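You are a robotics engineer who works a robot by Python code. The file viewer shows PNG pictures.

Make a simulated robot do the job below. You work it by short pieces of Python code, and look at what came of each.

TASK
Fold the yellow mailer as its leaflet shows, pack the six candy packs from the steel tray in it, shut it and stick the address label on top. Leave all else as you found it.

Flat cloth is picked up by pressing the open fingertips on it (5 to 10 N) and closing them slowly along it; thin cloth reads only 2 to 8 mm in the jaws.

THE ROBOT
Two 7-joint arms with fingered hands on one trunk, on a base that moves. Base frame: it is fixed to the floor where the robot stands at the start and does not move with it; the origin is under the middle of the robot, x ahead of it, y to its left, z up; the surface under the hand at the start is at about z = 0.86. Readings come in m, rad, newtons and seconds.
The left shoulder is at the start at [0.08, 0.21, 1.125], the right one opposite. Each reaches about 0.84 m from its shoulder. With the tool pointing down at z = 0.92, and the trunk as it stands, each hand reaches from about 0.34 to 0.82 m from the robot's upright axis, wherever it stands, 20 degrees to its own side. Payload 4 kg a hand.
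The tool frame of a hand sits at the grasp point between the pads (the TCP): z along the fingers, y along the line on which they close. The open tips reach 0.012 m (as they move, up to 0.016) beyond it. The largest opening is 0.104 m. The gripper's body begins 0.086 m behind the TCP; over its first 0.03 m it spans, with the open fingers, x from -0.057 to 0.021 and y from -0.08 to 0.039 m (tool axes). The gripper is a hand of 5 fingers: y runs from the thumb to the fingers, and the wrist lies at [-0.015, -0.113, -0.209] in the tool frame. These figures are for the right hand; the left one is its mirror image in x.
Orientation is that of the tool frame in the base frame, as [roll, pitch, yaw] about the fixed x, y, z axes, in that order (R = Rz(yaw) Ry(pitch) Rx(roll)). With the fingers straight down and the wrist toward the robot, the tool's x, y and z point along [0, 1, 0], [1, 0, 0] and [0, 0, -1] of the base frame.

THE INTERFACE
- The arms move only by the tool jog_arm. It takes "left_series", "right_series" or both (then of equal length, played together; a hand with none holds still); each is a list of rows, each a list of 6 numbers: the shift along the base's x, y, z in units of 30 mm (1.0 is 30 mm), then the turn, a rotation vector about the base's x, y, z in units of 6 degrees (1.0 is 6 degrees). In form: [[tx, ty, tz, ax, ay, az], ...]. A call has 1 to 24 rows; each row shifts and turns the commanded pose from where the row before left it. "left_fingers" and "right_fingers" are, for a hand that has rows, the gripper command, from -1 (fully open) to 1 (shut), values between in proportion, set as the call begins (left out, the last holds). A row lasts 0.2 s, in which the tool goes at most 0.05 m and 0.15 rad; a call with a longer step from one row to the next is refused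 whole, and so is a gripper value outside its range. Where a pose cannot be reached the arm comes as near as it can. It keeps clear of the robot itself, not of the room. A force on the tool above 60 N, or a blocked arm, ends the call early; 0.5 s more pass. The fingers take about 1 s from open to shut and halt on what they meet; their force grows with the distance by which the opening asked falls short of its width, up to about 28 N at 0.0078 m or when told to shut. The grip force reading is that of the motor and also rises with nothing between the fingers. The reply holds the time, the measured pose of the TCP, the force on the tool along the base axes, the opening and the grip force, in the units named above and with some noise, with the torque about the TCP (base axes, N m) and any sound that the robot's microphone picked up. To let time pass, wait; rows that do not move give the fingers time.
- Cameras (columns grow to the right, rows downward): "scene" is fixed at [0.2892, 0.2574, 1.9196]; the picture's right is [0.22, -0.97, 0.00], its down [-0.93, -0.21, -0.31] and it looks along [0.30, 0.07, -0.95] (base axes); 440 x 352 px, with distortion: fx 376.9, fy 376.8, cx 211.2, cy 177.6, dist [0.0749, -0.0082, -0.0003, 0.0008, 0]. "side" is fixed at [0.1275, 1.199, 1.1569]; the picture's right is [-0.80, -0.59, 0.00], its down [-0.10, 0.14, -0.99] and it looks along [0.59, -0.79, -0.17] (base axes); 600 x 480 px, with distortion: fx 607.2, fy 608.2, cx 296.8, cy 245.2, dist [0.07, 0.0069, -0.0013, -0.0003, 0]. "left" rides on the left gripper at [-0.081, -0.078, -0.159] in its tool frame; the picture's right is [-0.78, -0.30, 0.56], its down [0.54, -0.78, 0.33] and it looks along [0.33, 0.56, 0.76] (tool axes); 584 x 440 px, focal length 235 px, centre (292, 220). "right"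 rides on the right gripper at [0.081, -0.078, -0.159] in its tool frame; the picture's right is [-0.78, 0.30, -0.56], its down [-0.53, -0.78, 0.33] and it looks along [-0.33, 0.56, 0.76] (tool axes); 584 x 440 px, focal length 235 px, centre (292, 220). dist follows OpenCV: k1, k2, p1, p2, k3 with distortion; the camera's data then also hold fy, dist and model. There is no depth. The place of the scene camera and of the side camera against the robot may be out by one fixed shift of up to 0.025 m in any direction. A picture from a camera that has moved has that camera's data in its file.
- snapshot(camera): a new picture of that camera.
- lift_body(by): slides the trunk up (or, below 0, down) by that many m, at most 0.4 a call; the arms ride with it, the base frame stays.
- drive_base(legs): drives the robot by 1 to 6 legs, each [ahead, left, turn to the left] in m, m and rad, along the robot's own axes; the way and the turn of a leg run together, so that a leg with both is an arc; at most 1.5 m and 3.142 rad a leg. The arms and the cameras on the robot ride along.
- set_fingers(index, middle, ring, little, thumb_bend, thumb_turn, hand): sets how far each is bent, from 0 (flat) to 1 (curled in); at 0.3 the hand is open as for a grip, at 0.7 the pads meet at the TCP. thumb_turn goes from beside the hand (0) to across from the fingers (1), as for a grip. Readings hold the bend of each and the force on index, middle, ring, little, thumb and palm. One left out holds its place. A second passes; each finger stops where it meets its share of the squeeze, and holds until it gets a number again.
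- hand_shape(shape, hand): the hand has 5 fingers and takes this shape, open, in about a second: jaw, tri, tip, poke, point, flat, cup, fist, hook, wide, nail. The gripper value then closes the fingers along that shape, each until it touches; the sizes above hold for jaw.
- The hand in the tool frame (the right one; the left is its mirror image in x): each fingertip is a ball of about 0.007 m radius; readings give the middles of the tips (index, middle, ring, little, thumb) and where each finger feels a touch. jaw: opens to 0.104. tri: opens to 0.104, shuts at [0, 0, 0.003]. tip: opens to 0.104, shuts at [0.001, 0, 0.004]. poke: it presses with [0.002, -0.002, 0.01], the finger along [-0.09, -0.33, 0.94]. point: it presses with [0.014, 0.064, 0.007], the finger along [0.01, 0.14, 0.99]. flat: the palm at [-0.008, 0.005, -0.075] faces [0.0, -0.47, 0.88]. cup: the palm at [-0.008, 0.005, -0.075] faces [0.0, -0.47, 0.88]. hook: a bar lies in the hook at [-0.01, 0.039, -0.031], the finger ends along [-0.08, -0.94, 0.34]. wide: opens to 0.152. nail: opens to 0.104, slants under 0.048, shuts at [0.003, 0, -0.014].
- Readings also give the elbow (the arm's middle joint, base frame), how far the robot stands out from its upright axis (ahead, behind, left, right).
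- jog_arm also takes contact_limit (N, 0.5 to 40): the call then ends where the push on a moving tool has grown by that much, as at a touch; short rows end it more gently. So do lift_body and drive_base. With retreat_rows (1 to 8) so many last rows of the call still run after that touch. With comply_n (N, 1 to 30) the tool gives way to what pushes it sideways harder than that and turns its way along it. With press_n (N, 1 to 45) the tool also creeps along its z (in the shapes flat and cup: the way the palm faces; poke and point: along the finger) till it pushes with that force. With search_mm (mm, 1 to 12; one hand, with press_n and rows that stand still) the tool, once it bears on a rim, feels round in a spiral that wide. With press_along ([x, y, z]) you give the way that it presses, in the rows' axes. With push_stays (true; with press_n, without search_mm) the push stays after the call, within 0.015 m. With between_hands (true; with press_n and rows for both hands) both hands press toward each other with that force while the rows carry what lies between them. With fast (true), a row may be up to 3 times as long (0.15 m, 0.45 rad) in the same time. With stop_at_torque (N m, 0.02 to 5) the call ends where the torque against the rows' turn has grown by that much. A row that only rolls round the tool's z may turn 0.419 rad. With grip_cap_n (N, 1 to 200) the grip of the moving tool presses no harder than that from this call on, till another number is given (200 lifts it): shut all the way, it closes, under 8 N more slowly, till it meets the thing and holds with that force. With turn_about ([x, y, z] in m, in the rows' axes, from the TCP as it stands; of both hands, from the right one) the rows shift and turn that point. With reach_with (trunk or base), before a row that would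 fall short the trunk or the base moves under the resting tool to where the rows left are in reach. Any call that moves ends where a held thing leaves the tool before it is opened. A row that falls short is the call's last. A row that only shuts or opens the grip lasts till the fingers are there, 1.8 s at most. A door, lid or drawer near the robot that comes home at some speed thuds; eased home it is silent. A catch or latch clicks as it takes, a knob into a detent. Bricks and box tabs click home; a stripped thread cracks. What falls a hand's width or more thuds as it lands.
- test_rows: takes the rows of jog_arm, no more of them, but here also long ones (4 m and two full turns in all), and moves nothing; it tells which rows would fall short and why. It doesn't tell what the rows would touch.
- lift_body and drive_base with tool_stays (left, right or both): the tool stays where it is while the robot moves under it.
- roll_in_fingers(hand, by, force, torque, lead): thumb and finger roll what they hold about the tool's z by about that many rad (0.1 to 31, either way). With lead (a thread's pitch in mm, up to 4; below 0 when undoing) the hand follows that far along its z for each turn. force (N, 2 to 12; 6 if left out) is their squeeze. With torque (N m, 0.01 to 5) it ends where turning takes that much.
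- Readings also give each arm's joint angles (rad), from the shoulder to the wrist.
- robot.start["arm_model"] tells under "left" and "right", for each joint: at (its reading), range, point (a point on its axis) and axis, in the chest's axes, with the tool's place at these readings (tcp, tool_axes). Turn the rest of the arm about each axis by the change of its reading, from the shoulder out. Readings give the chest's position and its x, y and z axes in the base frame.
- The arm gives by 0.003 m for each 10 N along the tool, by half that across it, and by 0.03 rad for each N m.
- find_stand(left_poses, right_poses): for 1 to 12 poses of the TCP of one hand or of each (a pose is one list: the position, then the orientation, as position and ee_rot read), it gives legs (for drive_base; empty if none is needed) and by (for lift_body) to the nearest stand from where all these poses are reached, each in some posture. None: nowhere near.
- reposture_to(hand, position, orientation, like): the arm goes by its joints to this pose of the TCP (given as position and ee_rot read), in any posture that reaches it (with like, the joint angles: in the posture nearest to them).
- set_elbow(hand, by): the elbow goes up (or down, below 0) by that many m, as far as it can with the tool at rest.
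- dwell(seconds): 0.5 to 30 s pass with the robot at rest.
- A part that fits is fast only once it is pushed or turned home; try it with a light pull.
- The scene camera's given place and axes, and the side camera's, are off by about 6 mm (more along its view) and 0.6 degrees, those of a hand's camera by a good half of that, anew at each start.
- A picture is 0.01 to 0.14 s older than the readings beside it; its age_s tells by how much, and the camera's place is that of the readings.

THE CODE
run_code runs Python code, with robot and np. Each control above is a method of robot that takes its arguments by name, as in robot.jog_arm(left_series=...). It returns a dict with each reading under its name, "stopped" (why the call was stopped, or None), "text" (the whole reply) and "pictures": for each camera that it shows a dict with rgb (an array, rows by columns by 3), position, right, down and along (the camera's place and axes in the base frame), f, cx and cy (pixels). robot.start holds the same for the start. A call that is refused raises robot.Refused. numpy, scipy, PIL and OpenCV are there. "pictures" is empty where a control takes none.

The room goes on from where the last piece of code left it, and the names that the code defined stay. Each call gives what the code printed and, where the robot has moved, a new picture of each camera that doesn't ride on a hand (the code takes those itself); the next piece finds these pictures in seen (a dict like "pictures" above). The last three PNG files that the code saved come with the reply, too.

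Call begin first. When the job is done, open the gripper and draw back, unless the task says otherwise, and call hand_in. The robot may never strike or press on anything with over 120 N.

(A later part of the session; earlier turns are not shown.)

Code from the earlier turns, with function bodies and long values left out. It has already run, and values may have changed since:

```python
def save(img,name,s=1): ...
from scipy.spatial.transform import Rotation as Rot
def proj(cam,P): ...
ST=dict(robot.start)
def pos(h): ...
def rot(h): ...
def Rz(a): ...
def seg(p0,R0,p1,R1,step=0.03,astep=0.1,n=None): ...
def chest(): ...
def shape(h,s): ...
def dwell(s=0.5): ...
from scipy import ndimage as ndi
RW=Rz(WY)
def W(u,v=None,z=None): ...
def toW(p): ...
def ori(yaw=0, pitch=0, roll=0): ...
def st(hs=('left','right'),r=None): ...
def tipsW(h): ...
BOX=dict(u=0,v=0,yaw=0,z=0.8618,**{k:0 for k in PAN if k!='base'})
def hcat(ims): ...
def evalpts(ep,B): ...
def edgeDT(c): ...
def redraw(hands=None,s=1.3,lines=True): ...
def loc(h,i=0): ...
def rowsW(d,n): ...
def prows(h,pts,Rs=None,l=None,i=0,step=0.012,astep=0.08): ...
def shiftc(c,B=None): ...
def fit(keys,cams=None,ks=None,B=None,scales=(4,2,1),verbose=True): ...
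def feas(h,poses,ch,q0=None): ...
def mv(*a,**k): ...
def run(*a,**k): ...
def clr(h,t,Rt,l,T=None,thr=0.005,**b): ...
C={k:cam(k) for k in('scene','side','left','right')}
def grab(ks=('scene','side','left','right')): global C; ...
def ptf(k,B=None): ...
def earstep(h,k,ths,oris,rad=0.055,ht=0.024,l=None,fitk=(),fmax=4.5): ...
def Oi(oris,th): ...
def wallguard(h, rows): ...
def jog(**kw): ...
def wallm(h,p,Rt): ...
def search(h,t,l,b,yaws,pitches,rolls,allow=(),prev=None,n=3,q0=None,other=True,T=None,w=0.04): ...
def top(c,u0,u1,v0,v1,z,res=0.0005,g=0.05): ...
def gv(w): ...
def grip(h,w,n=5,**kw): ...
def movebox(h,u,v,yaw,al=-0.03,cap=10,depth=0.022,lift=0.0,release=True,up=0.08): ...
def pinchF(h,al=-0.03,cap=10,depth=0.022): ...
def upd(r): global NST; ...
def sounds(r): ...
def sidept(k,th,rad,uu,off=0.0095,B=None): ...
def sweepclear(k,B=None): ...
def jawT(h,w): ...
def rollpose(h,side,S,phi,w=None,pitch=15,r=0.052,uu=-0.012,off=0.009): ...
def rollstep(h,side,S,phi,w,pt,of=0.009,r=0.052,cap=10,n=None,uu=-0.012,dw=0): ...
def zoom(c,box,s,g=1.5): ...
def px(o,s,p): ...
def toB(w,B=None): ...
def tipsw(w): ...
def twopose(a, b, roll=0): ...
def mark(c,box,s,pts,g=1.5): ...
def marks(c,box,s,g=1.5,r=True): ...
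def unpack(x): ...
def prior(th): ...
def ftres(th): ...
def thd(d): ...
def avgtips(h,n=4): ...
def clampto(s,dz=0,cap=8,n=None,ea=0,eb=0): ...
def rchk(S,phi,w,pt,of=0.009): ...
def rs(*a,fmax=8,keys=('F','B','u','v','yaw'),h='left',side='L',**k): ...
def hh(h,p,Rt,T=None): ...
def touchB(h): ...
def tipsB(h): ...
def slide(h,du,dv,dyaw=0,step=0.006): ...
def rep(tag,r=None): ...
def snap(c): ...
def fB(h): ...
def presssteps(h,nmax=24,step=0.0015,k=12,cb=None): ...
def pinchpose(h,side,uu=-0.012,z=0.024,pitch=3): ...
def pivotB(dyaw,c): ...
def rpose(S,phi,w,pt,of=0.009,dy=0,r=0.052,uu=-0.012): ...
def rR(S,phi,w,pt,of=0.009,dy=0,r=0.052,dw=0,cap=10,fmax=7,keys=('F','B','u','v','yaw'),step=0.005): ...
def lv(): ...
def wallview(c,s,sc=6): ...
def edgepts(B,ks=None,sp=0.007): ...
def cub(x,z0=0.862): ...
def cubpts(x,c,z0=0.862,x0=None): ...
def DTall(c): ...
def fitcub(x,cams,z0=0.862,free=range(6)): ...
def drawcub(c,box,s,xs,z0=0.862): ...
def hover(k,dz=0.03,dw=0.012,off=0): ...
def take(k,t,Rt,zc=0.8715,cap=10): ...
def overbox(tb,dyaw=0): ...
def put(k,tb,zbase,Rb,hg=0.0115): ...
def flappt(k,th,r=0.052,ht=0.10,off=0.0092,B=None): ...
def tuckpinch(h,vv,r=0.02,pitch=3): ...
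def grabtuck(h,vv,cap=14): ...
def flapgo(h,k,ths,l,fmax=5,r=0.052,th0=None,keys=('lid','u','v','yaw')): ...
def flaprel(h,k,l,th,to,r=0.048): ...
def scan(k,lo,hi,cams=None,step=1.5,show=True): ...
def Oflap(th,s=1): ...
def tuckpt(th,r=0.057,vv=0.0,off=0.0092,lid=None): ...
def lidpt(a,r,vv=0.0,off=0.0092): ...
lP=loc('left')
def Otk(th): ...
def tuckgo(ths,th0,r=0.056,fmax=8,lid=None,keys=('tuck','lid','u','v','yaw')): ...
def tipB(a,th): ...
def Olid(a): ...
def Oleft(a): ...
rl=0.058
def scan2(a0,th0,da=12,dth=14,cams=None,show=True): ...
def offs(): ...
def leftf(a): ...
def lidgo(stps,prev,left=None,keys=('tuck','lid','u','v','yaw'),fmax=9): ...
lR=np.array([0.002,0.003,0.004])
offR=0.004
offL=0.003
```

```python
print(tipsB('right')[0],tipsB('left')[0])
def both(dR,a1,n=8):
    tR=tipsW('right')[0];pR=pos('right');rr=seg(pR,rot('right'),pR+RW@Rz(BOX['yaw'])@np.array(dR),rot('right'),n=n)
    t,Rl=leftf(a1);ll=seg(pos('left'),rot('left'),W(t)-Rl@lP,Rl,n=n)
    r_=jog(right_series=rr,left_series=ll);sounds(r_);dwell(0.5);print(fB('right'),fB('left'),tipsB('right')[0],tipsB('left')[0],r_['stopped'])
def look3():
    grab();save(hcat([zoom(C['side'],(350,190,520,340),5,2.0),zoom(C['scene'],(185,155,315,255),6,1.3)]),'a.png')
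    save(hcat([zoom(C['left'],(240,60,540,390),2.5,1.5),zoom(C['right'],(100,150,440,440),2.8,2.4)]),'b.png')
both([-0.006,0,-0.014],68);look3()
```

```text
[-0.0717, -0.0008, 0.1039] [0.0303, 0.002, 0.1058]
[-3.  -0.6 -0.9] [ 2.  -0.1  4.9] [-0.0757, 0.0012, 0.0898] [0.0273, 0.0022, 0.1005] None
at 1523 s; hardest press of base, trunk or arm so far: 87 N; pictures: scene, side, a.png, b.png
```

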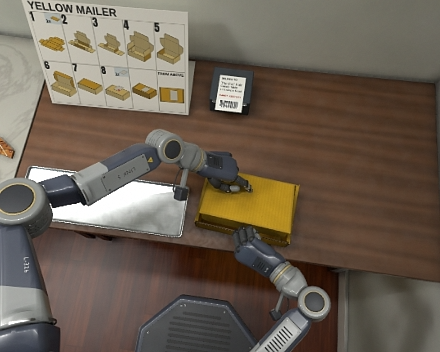

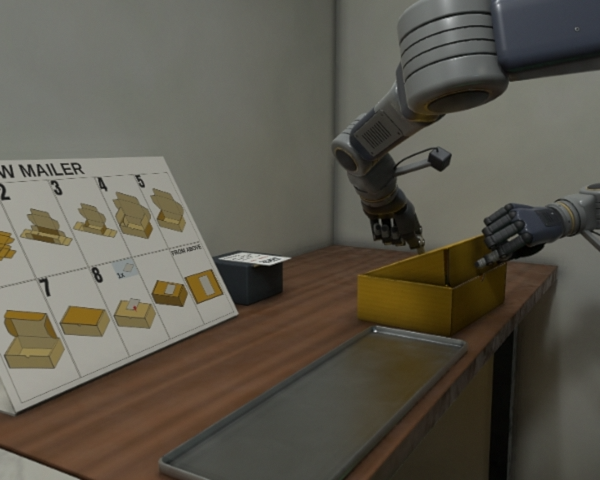

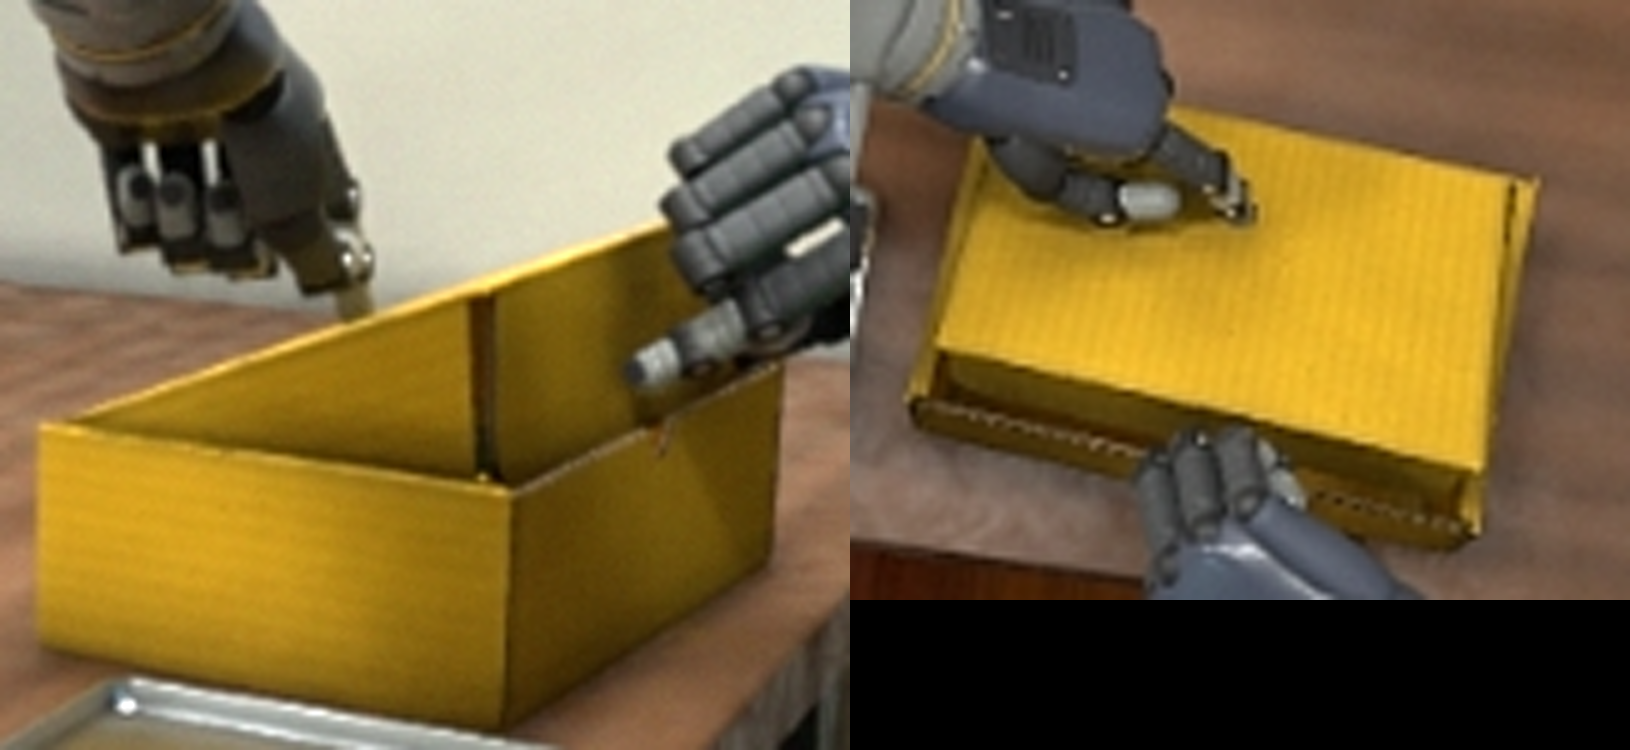

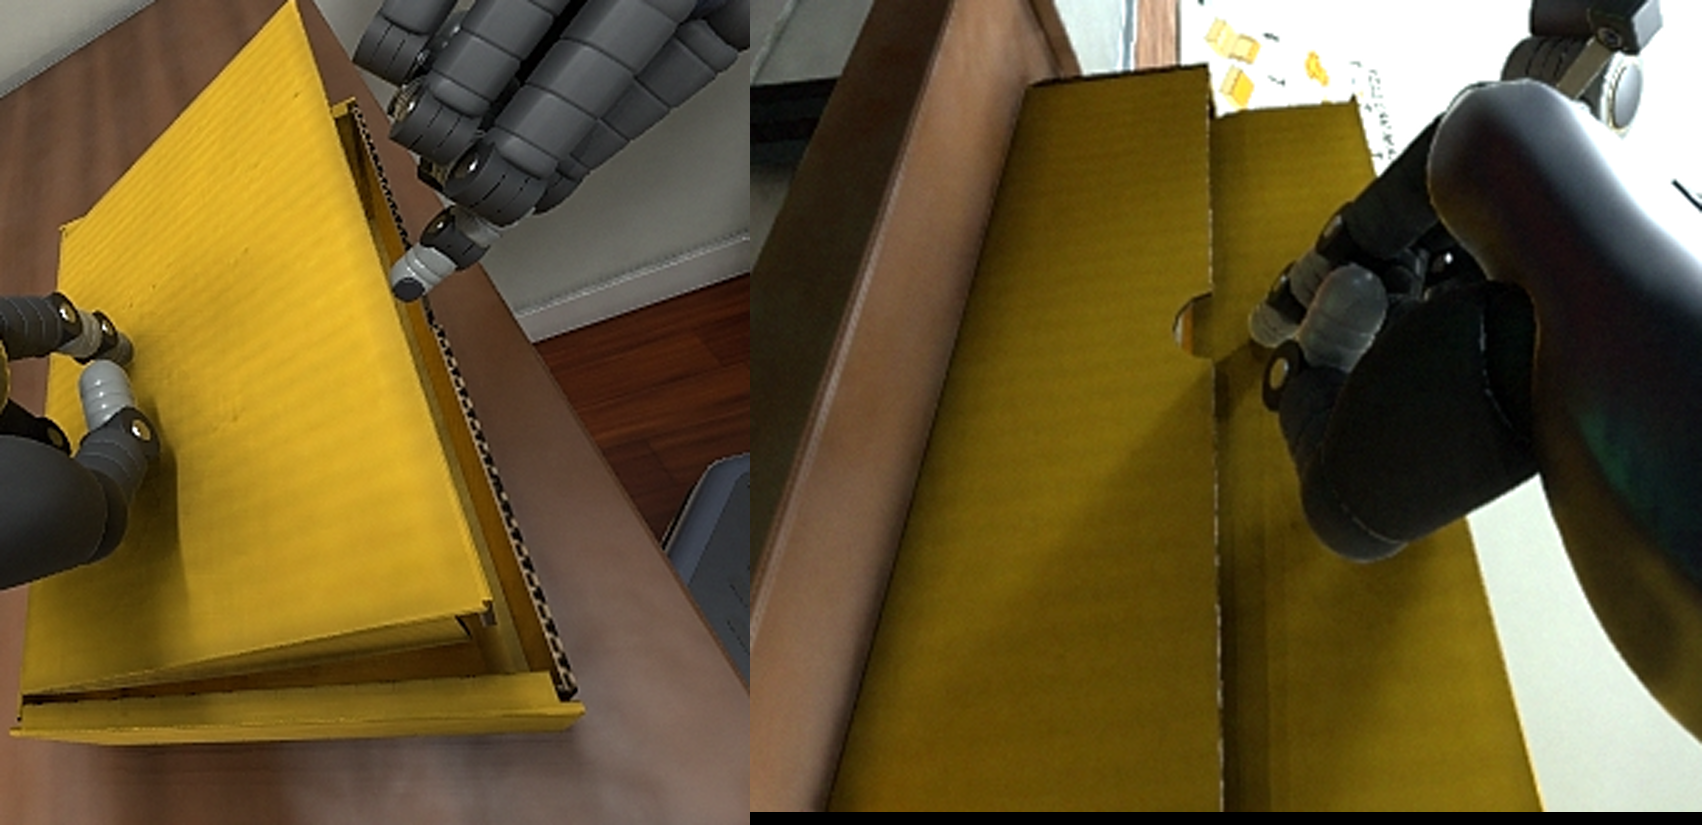

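```python
both([-0.012,0,0.0],72)
both([-0.03,-0.005,0.015],76)
for a in (80,84):
    both([-0.001,0,0.008],a,n=5)
    if np.linalg.norm(fB('left'))>14: break
look3()
```

```text
[ 0.  -0.3  0.3] [ 2.1 -0.4  3.4] [-0.0879, -0.002, 0.0876] [0.024, 0.0022, 0.0942] None
[-0.1  0.1 -0.1] [-0.1  0.6  3.5] [-0.1186, -0.0068, 0.1023] [0.0222, 0.0025, 0.0899] None
[-0.2 -0.1  0.2] [0.9 0.9 2.6] [-0.1183, -0.0062, 0.1112] [0.024, 0.0016, 0.0895] None
[-0.1  0.1 -0.2] [ 1.  -0.6  3. ] [-0.1207, -0.0072, 0.1191] [0.0225, 0.0007, 0.0861] None
at 1532 s; hardest press of base, trunk or arm so far: 87 N; pictures: scene, side, a.png, b.png
```

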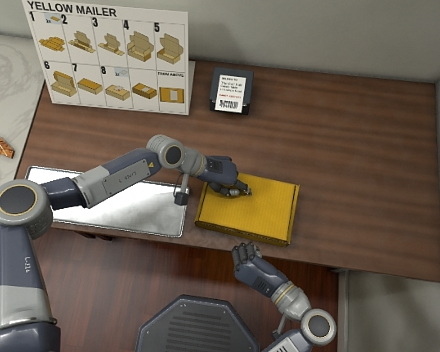

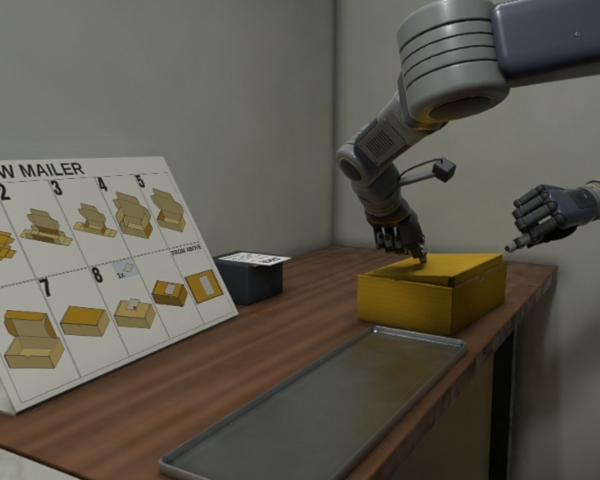

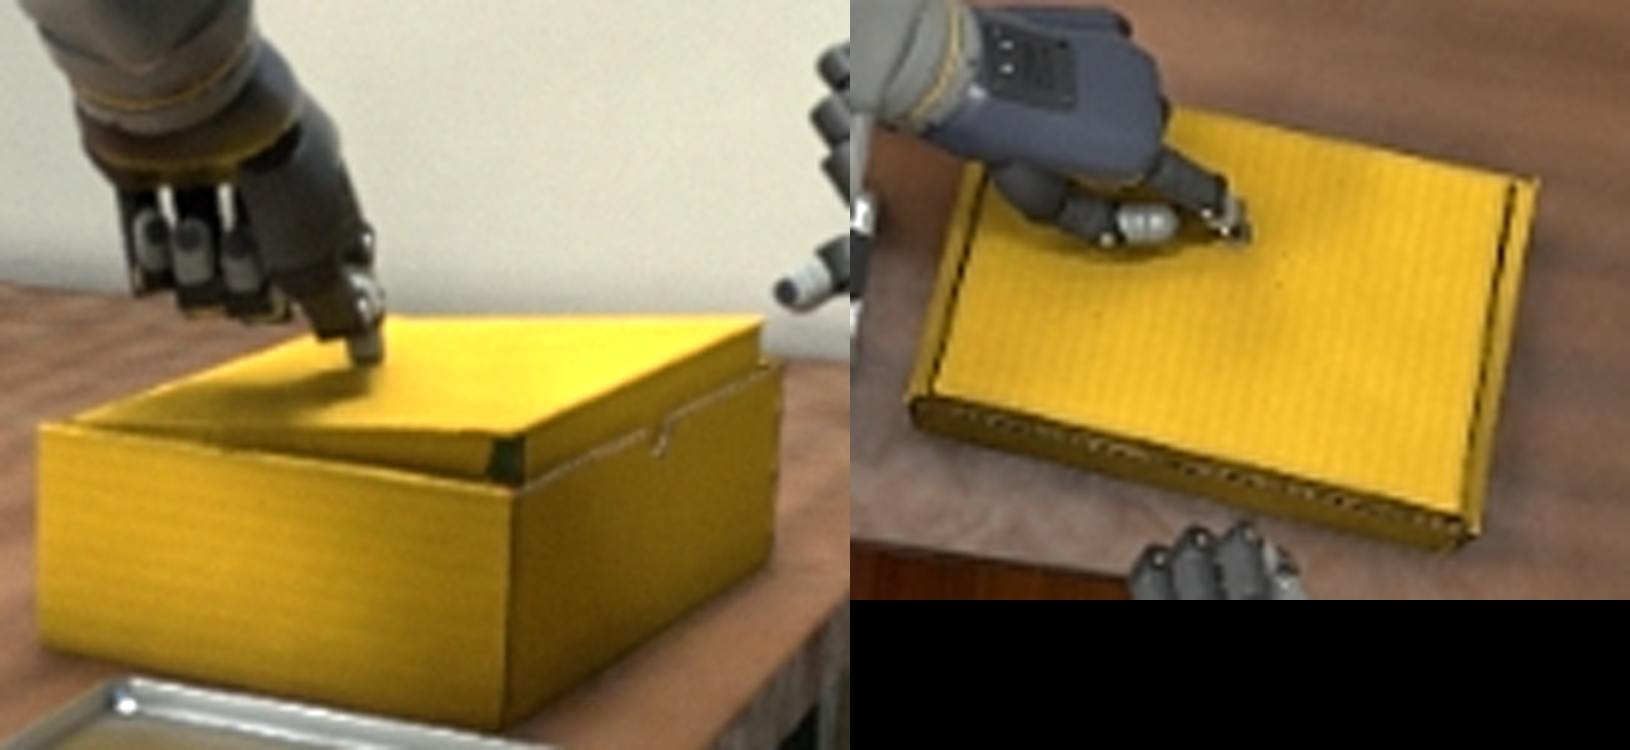

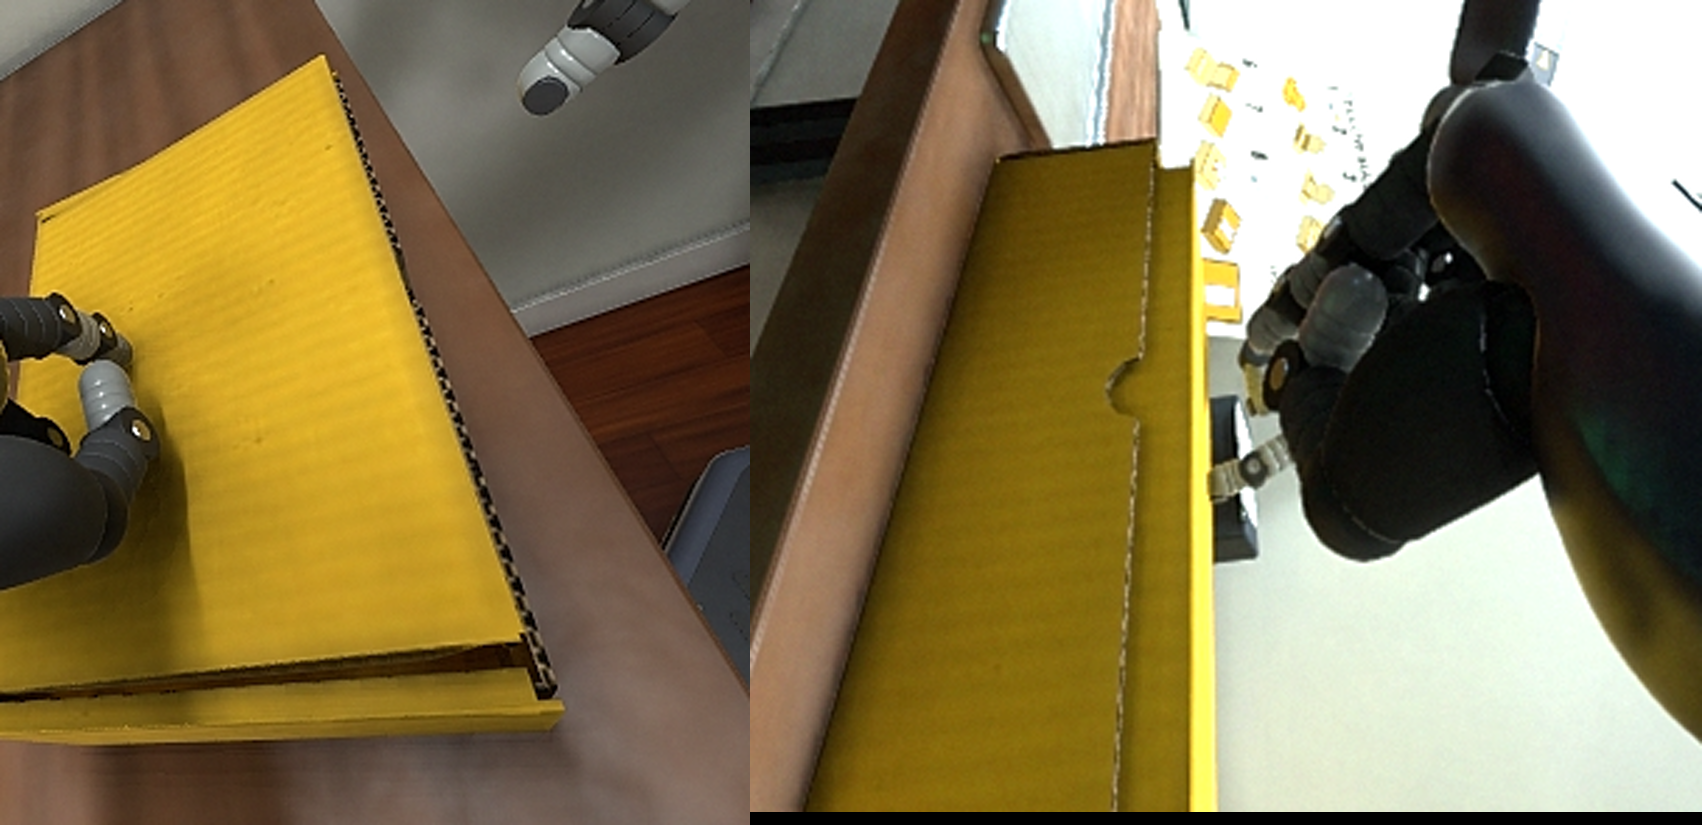

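```python
BOX['lid']=84;BOX['tuck']=94
def fromB(p):
    Rb,tb=ptf('base',BOX);return np.array(p)@Rb.T+tb
Rr=ori(55,22,-12)
way=[fromB([-0.11,-0.005,0.135]),fromB([-0.058,-0.005,0.125]),fromB([-0.058,-0.005,0.106])];Rs=[ori(60,28,-30),Rr,Rr]
print(feas('right',[(t,Rt,lR) for t,Rt in zip(way,Rs)],chest()))
print([(clr('right',t,Rt,lR,thr=0.012),hh('right',W(t)-Rt@lR,Rt)) for t,Rt in zip(way,Rs)])
assert min(hh('right',W(t)-Rt@lR,Rt) for t,Rt in zip(way,Rs))>0.02
run('right',prows('right',way,Rs,lR,step=0.012,astep=0.08))
for i in range(12):
    r=jog(right_series=rowsW([0,0,-0.003],2)+[[0]*6]*3);sounds(r);F=fB('right');print(i,F,tipsB('right')[0],fB('left'))
    if F[2]>6: break
look3()
```

```text
[(np.float64(0.1), [1.4, -0.5, -0.8, 2.2, 0.8, -1.6, -1.9], [-0.49, 0.23, 1.03]), (np.float64(3.7), [1.8, -0.2, -1.6, 2.1, 0.7, -1.5, -1.2], [-0.44, 0.14, 0.98]), (np.float64(0.0), [1.8, -0.2, -1.5, 2.0, 0.7, -1.5, -1.3], [-0.45, 0.14, 0.98])]
[([], 0.114), ([], 0.056), ([(6, 'lid', 'indexD')], 0.05)]
0 [-0.1  0.3  0.1] [-0.0567, -0.0082, 0.1026] [ 0.5 -0.   1.9]
1 [0.  0.3 0.1] [-0.0567, -0.0076, 0.0987] [0.6 0.1 1.6]
2 [ 0.  -0.1  0.1] [-0.0582, -0.0075, 0.0966] [0.2 0.2 1.6]
3 [-0.3  0.2  0.4] [-0.0578, -0.0079, 0.0952] [0.3 0.1 1.3]
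4 [-0.   0.2  0.3] [-0.0582, -0.0081, 0.0909] [ 0.2 -0.1  1.8]
5 [ 0.1 -0.2  0.6] [-0.0571, -0.0073, 0.0889] [ 0.3 -0.1  0.9]
6 [-0.2  0.1  1.3] [-0.0583, -0.0092, 0.0853] [0.3 0.2 0. ]
7 [-0.3 -0.8  1.4] [-0.057, -0.0071, 0.0823] [-0.1  0.1 -0.1]
8 [0.2 0.4 1.1] [-0.059, -0.0056, 0.0782] [-0.1 -0.1 -0.1]
9 [-0.4 -0.3  1. ] [-0.0582, -0.007, 0.0759] [ 0.1  0.  -0.1]
10 [-0.7 -1.5  7.3] [-0.0598, -0.0081, 0.0756] [-0.1 -0.  -0.2]
at 1549 s; hardest press of base, trunk or arm so far: 87 N; pictures: scene, side, a.png, b.png
```

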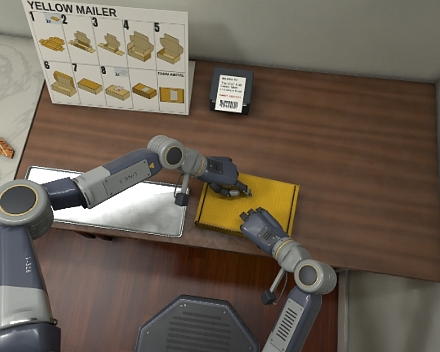

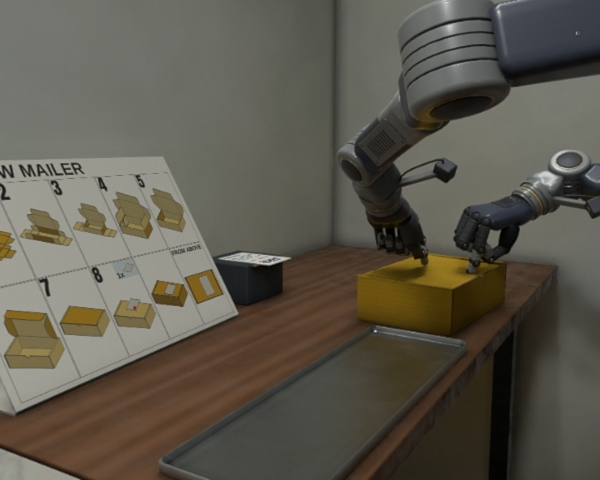

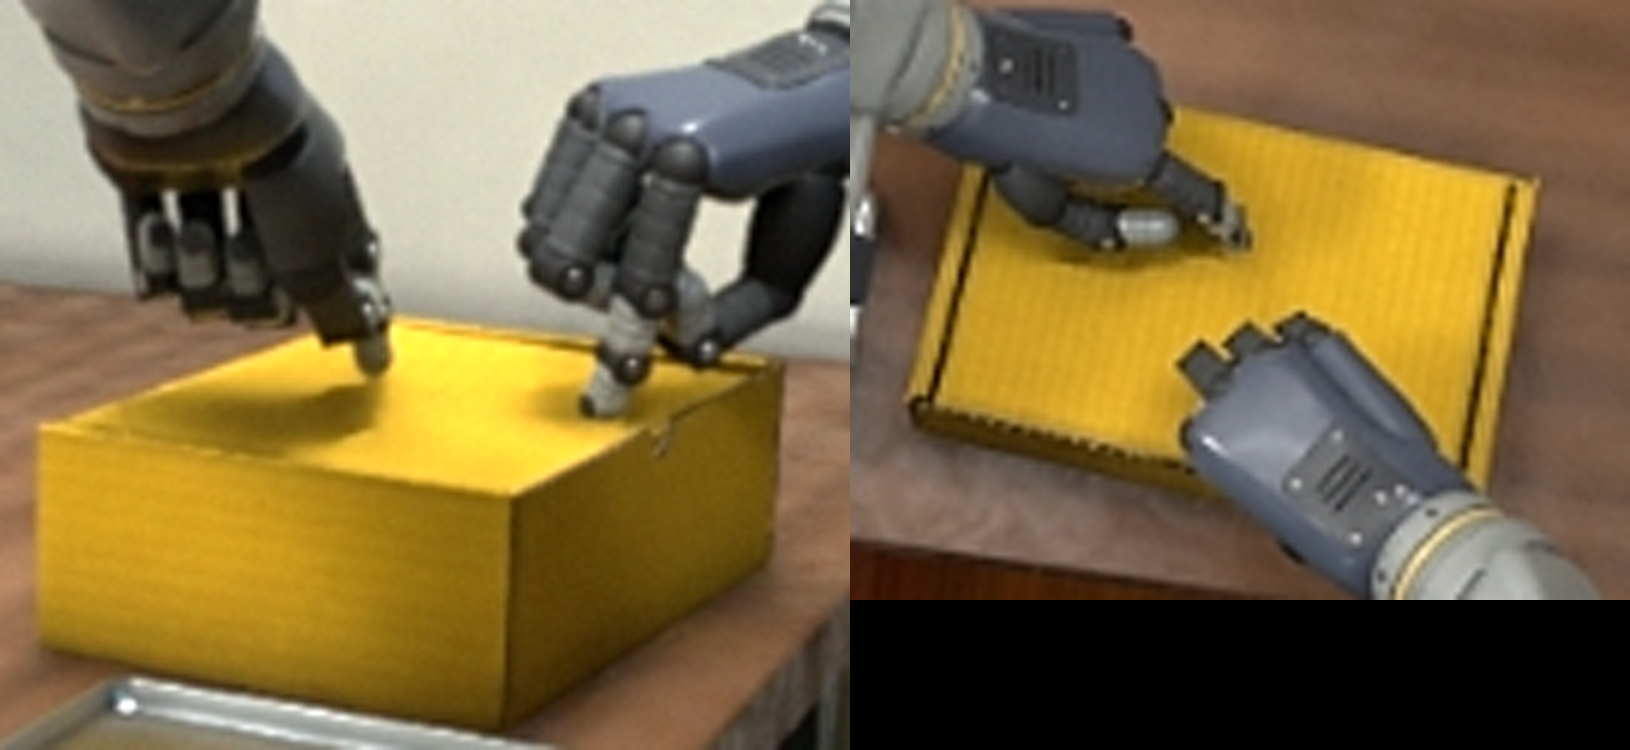

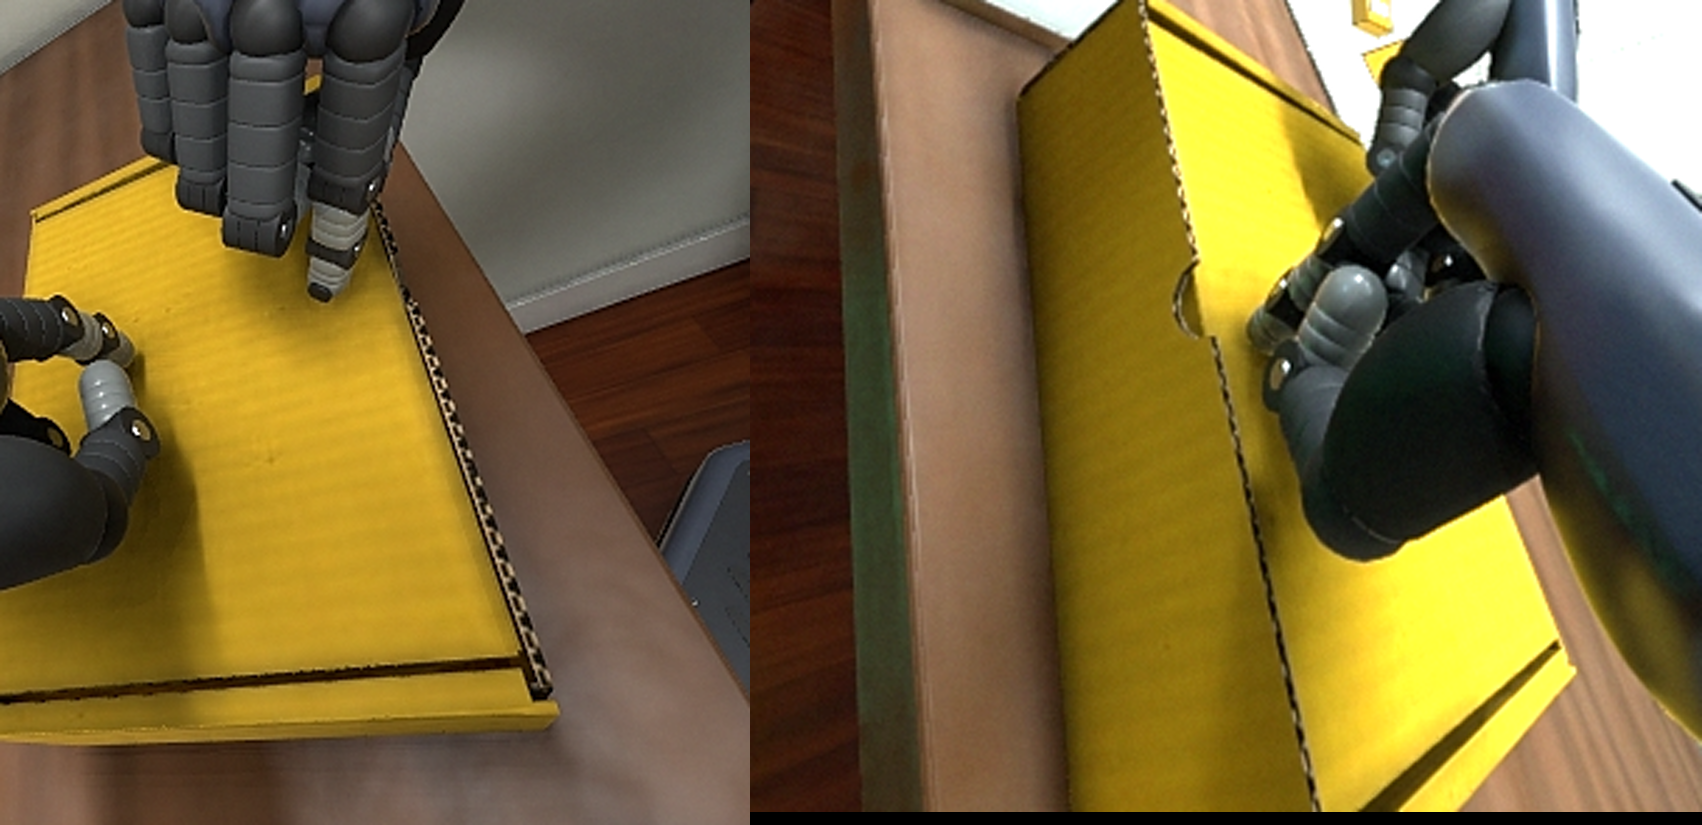

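```python
jog(right_series=rowsW([0,0,0.001],1)+[[0]*6]*2)
t=tipsW('left')[0];run('left',prows('left',[t+[0,0,0.03],t+[0.0,0.10,0.12]],[rot('left'),ori(-70,10,-5)],lP,step=0.02))
dwell(20);print(fB('right'),tipsB('right')[0])
for i in range(6):
    r=jog(right_series=rowsW([0,0,0.003],2)+[[0]*6]*3);sounds(r);print(i,fB('right'),tipsB('right')[0])
jog(right_series=rowsW([0,0,0.04],4));dwell(2)
look3();BOX['lid']=90;BOX['tuck']=88;scan('lid',80,95,step=0.5)
```

```text
[-0.8 -0.4  3.4] [-0.0571, -0.0039, 0.0752]
0 [0.  0.2 0.4] [-0.0565, -0.0062, 0.0776]
1 [ 0.1 -0.2  0.1] [-0.0582, -0.008, 0.0809]
2 [-0.2  0.3  0.6] [-0.0598, -0.0085, 0.0831]
3 [0.2 0.  0. ] [-0.0578, -0.0072, 0.0868]
4 [0.1 0.2 0.1] [-0.0574, -0.0074, 0.0899]
5 [-0.2 -0.2 -0. ] [-0.0586, -0.0077, 0.094]
numpy/_core/fromnumeric.py:3860: RuntimeWarning: Mean of empty slice.
  return _methods._mean(a, axis=axis, dtype=dtype,
numpy/_core/_methods.py:144: RuntimeWarning: invalid value encountered in scalar divide
  ret = ret.dtype.type(ret / rcount)
lid 80.0 [80.0, 80.0, 80.0, 80.0] [nan, nan, nan, nan]
at 1583 s; hardest press of base, trunk or arm so far: 87 N; pictures: scene, side, a.png, b.png
```

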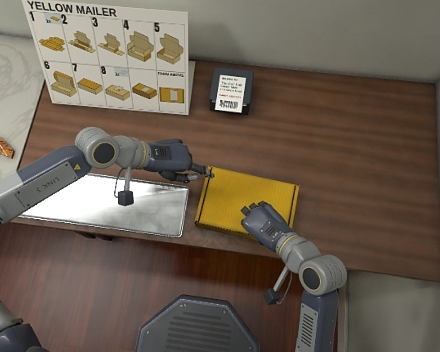

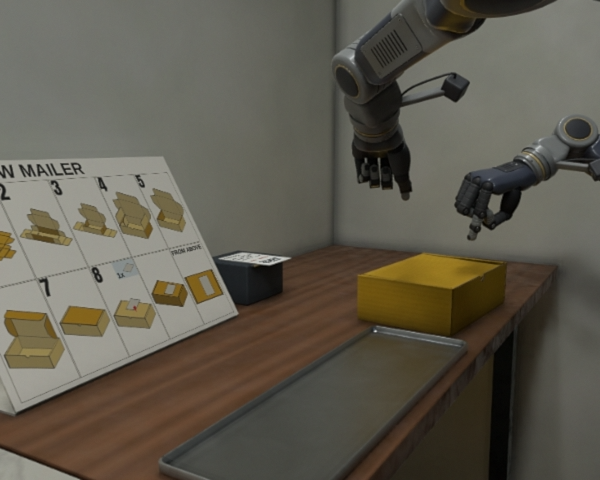

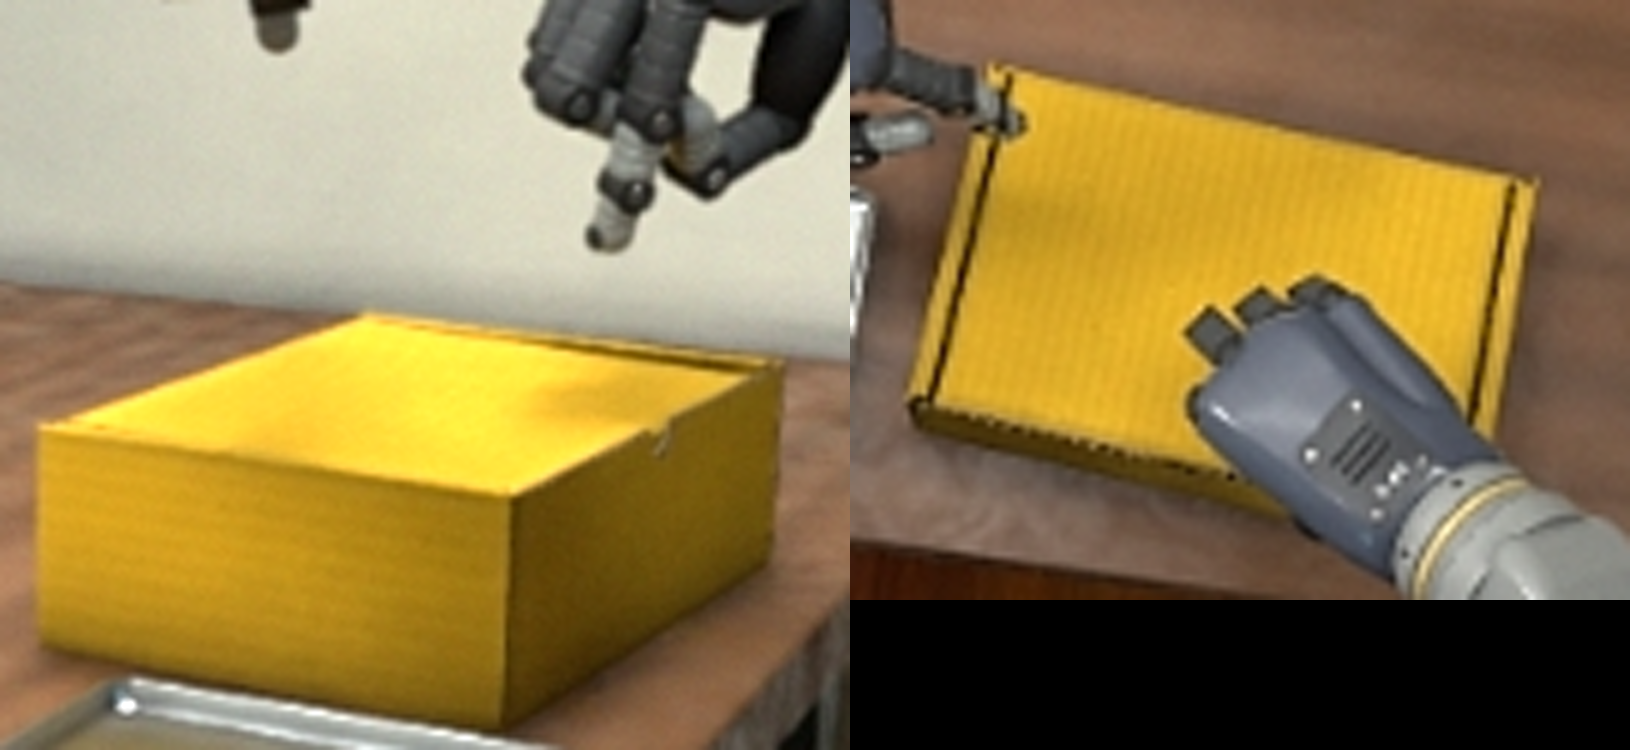

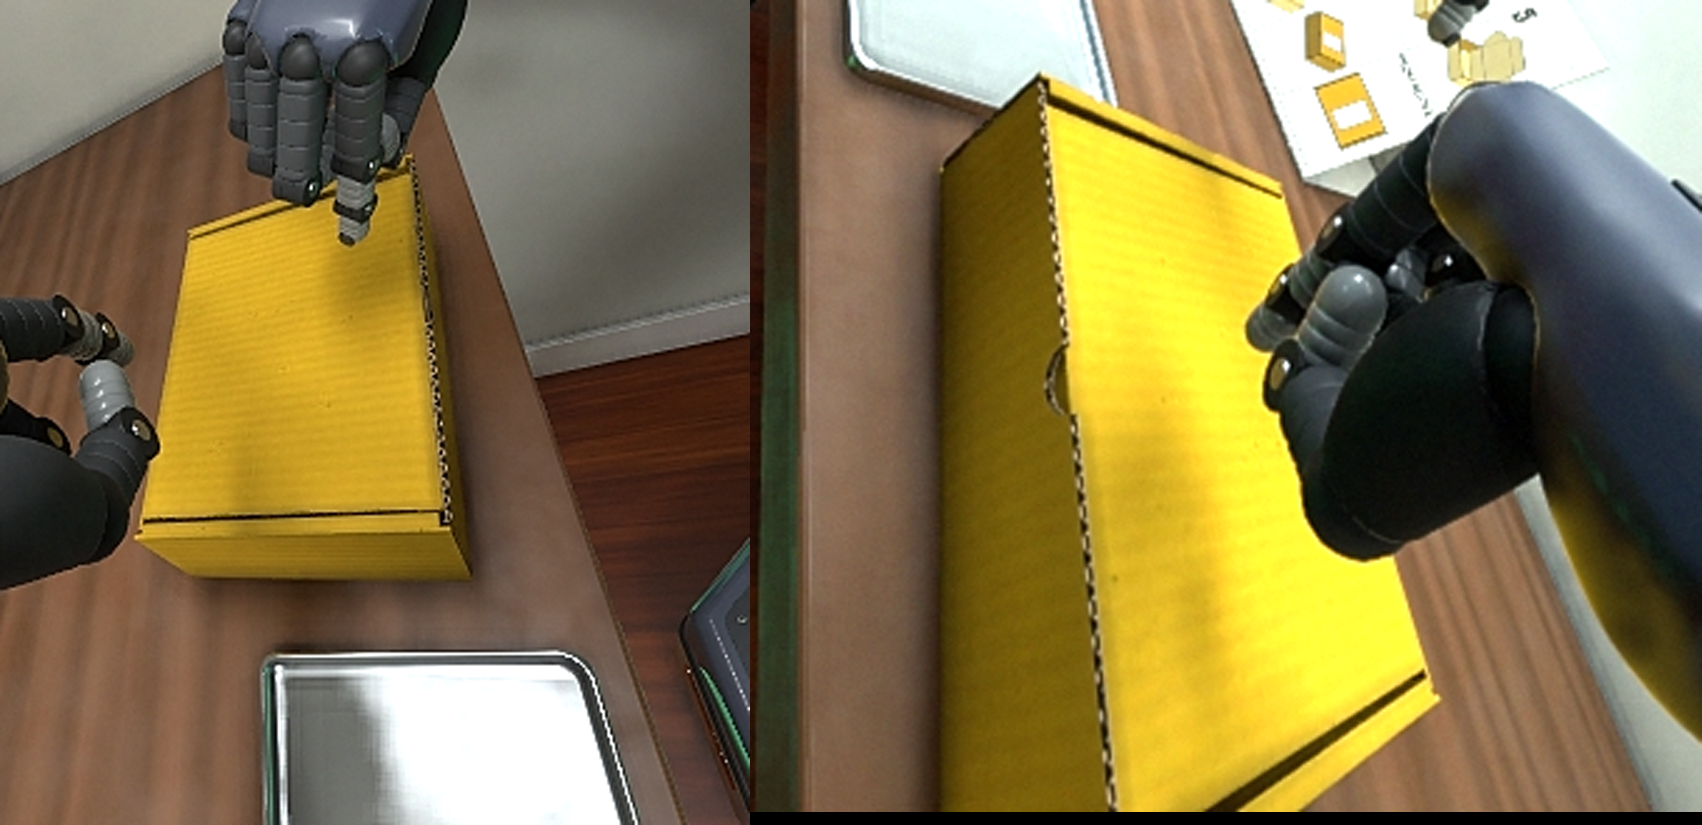

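```python
BOX['lid']=91.5;BOX['tuck']=88
t=tipsW('right')[0];run('right',prows('right',[np.array([-0.06,0.0,1.08])],[ori(45,25,0)],lR,step=0.025))
shape('left','jaw');grip('left',0.03,4,grip_cap_n=10)
Rl=ori(-25,25,0);t=np.array([0.14,0.29,1.05])
print(feas('left',[(t,Rl,np.zeros(3))],chest()))
mv('left',W(t),Rl,quiet=True);grab();st()
save(hcat([zoom(C['left'],(0,0,584,440),1.6,1.0),zoom(C['scene'],(195,55,270,125),9,1.0)]),'a.png')
save(hcat([zoom(C['side'],(195,235,305,315),8,1.5),zoom(C['right'],(0,0,584,440),1.3,1.0)]),'b.png')
```

```text
[(np.float64(0.0), [0.1, 2.0, -2.5, 1.4, 0.0, -0.4, 2.5], [-0.17, 0.53, 1.41])]
NOT MOVED: left hand would fall short: row 9 (row 9: joint 5, 7 at its end (1 is at the shoulder); short by 0.004 m and 0.035 rad; another posture of the arm reaches the last pose; with reach_with the robot looks for a place from which the rows are in reach)
Traceback (most recent call last):
  File "code182", line 6, in <module>
    mv('left',W(t),Rl,quiet=True);grab();st()
    ~~^^^^^^^^^^^^^^^^^^^^^^^^^^^
  File "code28", line 5, in mv
    if r is None: raise RuntimeError('not moved')
                  ^^^^^^^^^^^^^^^^^^^^^^^^^^^^^^^
RuntimeError: not moved
at 1589 s; hardest press of base, trunk or arm so far: 87 N; pictures: scene, side
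```

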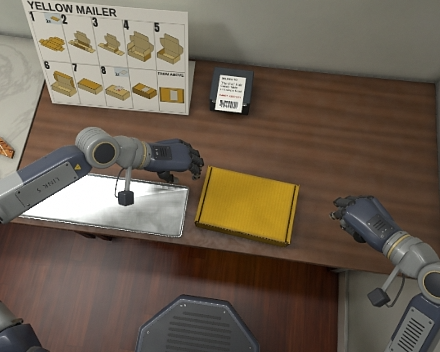

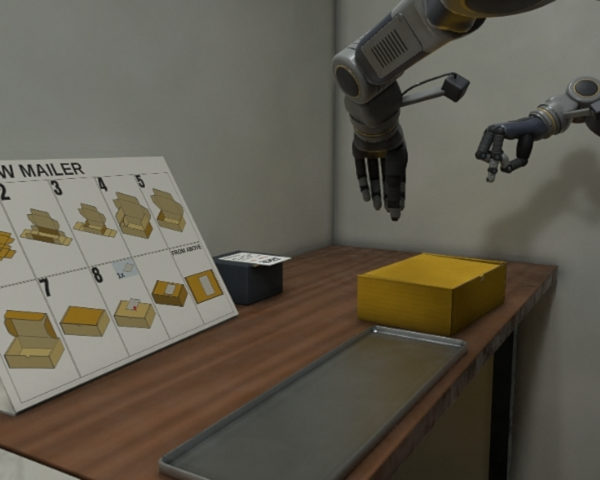

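```python
st()
mv('left',W(-0.08,0.38,1.17),quiet=True);st(('left',))
def rpy(Rt): return [float(a) for a in Rot.from_matrix(Rt).as_euler('xyz')]
Rt=ori(-20,25,0);P=W(-0.05,0.36,1.17)
print(feas('left',[(toW(P),Rt,np.zeros(3))],chest(),q0=[-0.17,1.53,-1.37,1.09,0.8,-1.44,1.16]))
r=upd(robot.reposture_to(hand='left',position=[float(a) for a in P],orientation=rpy(Rt),like=[0.2,1.5,-1.4,1.8,0.6,-1.3,1.4]));print(r['stopped']);st(('left',))
```

```text
left tcpW [-0.0073  0.3421  1.0552] F [ 0.7  0.3 -0.7] ff [0.1, 0.1, 0.0, 0.0, 0.0, 0.0] w 0.0294 elbW [-0.24  0.71  1.29] q [ 0.75  1.61 -1.75  1.51 -0.92  0.75  2.4 ]
  right tcpW [-0.0596 -0.0021  1.0838] F [-0.7  0.8  0.2] ff [0.1, 0.0, 0.0, 0.0, 0.0, 0.1] w 0.0001 elbW [-0.42 -0.11  1.04] q [ 1.39  0.69 -0.89  1.82  1.49 -1.44 -0.77]
  left tcpW [-0.0819  0.3795  1.1681] F [-1.1 -0.1 -1.2] ff [0.1, 0.1, 0.1, 0.1, 0.0, 0.1] w 0.0295 elbW [-0.3   0.75  1.33] q [ 1.03  1.74 -1.42  1.79 -0.91  0.98  2.62]
[(np.float64(0.0), [0.9, 1.4, -1.3, 2.2, 0.7, -1.2, 1.1], [-0.26, 0.73, 1.23])]
None
  left tcpW [-0.0493  0.3594  1.1695] F [0.1 0.7 0.7] ff [0.1, 0.0, 0.0, 0.0, 0.1, 0.0] w 0.0295 elbW [-0.26  0.73  1.24] q [ 0.86  1.46 -1.34  2.26  0.7  -1.25  1.08]
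at 1594 s; hardest press of base, trunk or arm so far: 87 N; pictures: scene, side
```

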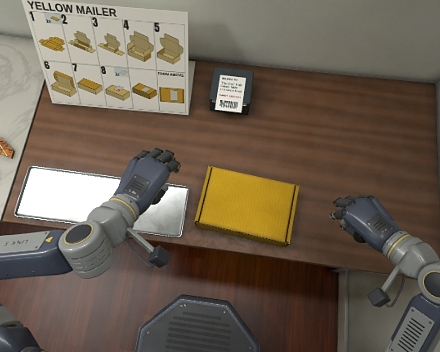

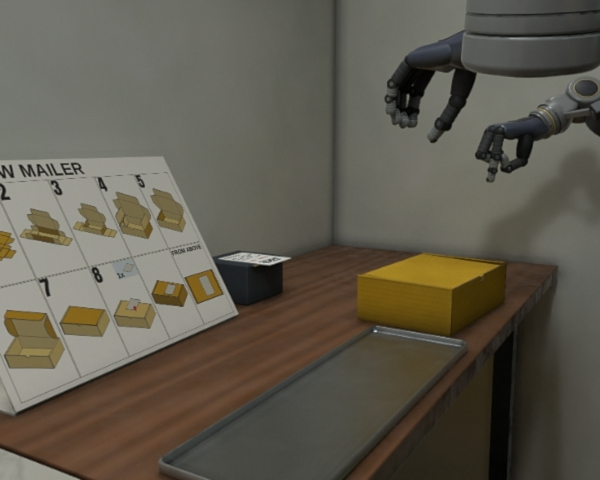

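```python
Rl=ori(-10,20,0);t=np.array([0.17,0.29,1.04])
print(feas('left',[(t,Rl,np.zeros(3))],chest()))
mv('left',W(0.05,0.32,1.12),Rl,quiet=True);mv('left',W(t),Rl,quiet=True);grab();st();V1=dict(C)
save(hcat([zoom(C['left'],(0,0,584,440),1.7,1.0),zoom(C['scene'],(195,55,270,125),9,1.0)]),'a.png')
save(hcat([zoom(C['side'],(195,235,305,315),8,1.5),zoom(C['right'],(0,0,584,440),1.3,1.0)]),'b.png')
```

```text
[(np.float64(0.0), [0.3, 1.3, -1.5, 1.2, 0.5, -0.9, 1.1], [-0.17, 0.59, 1.2])]
  left tcpW [0.17   0.2887 1.0387] F [-0.9 -0.2 -0.5] ff [0.0, 0.0, 0.1, 0.0, 0.0, 0.1] w 0.0295 elbW [-0.17  0.59  1.2 ] q [ 0.28  1.3  -1.5   1.23  0.45 -0.91  1.08]
  right tcpW [-0.0601 -0.0024  1.084 ] F [-0.8  0.6  0.4] ff [0.0, 0.1, 0.1, 0.0, 0.1, 0.0] w 0.0001 elbW [-0.42 -0.11  1.04] q [ 1.39  0.69 -0.9   1.82  1.49 -1.44 -0.77]
at 1598 s; hardest press of base, trunk or arm so far: 87 N; pictures: scene, side, a.png, b.png
```

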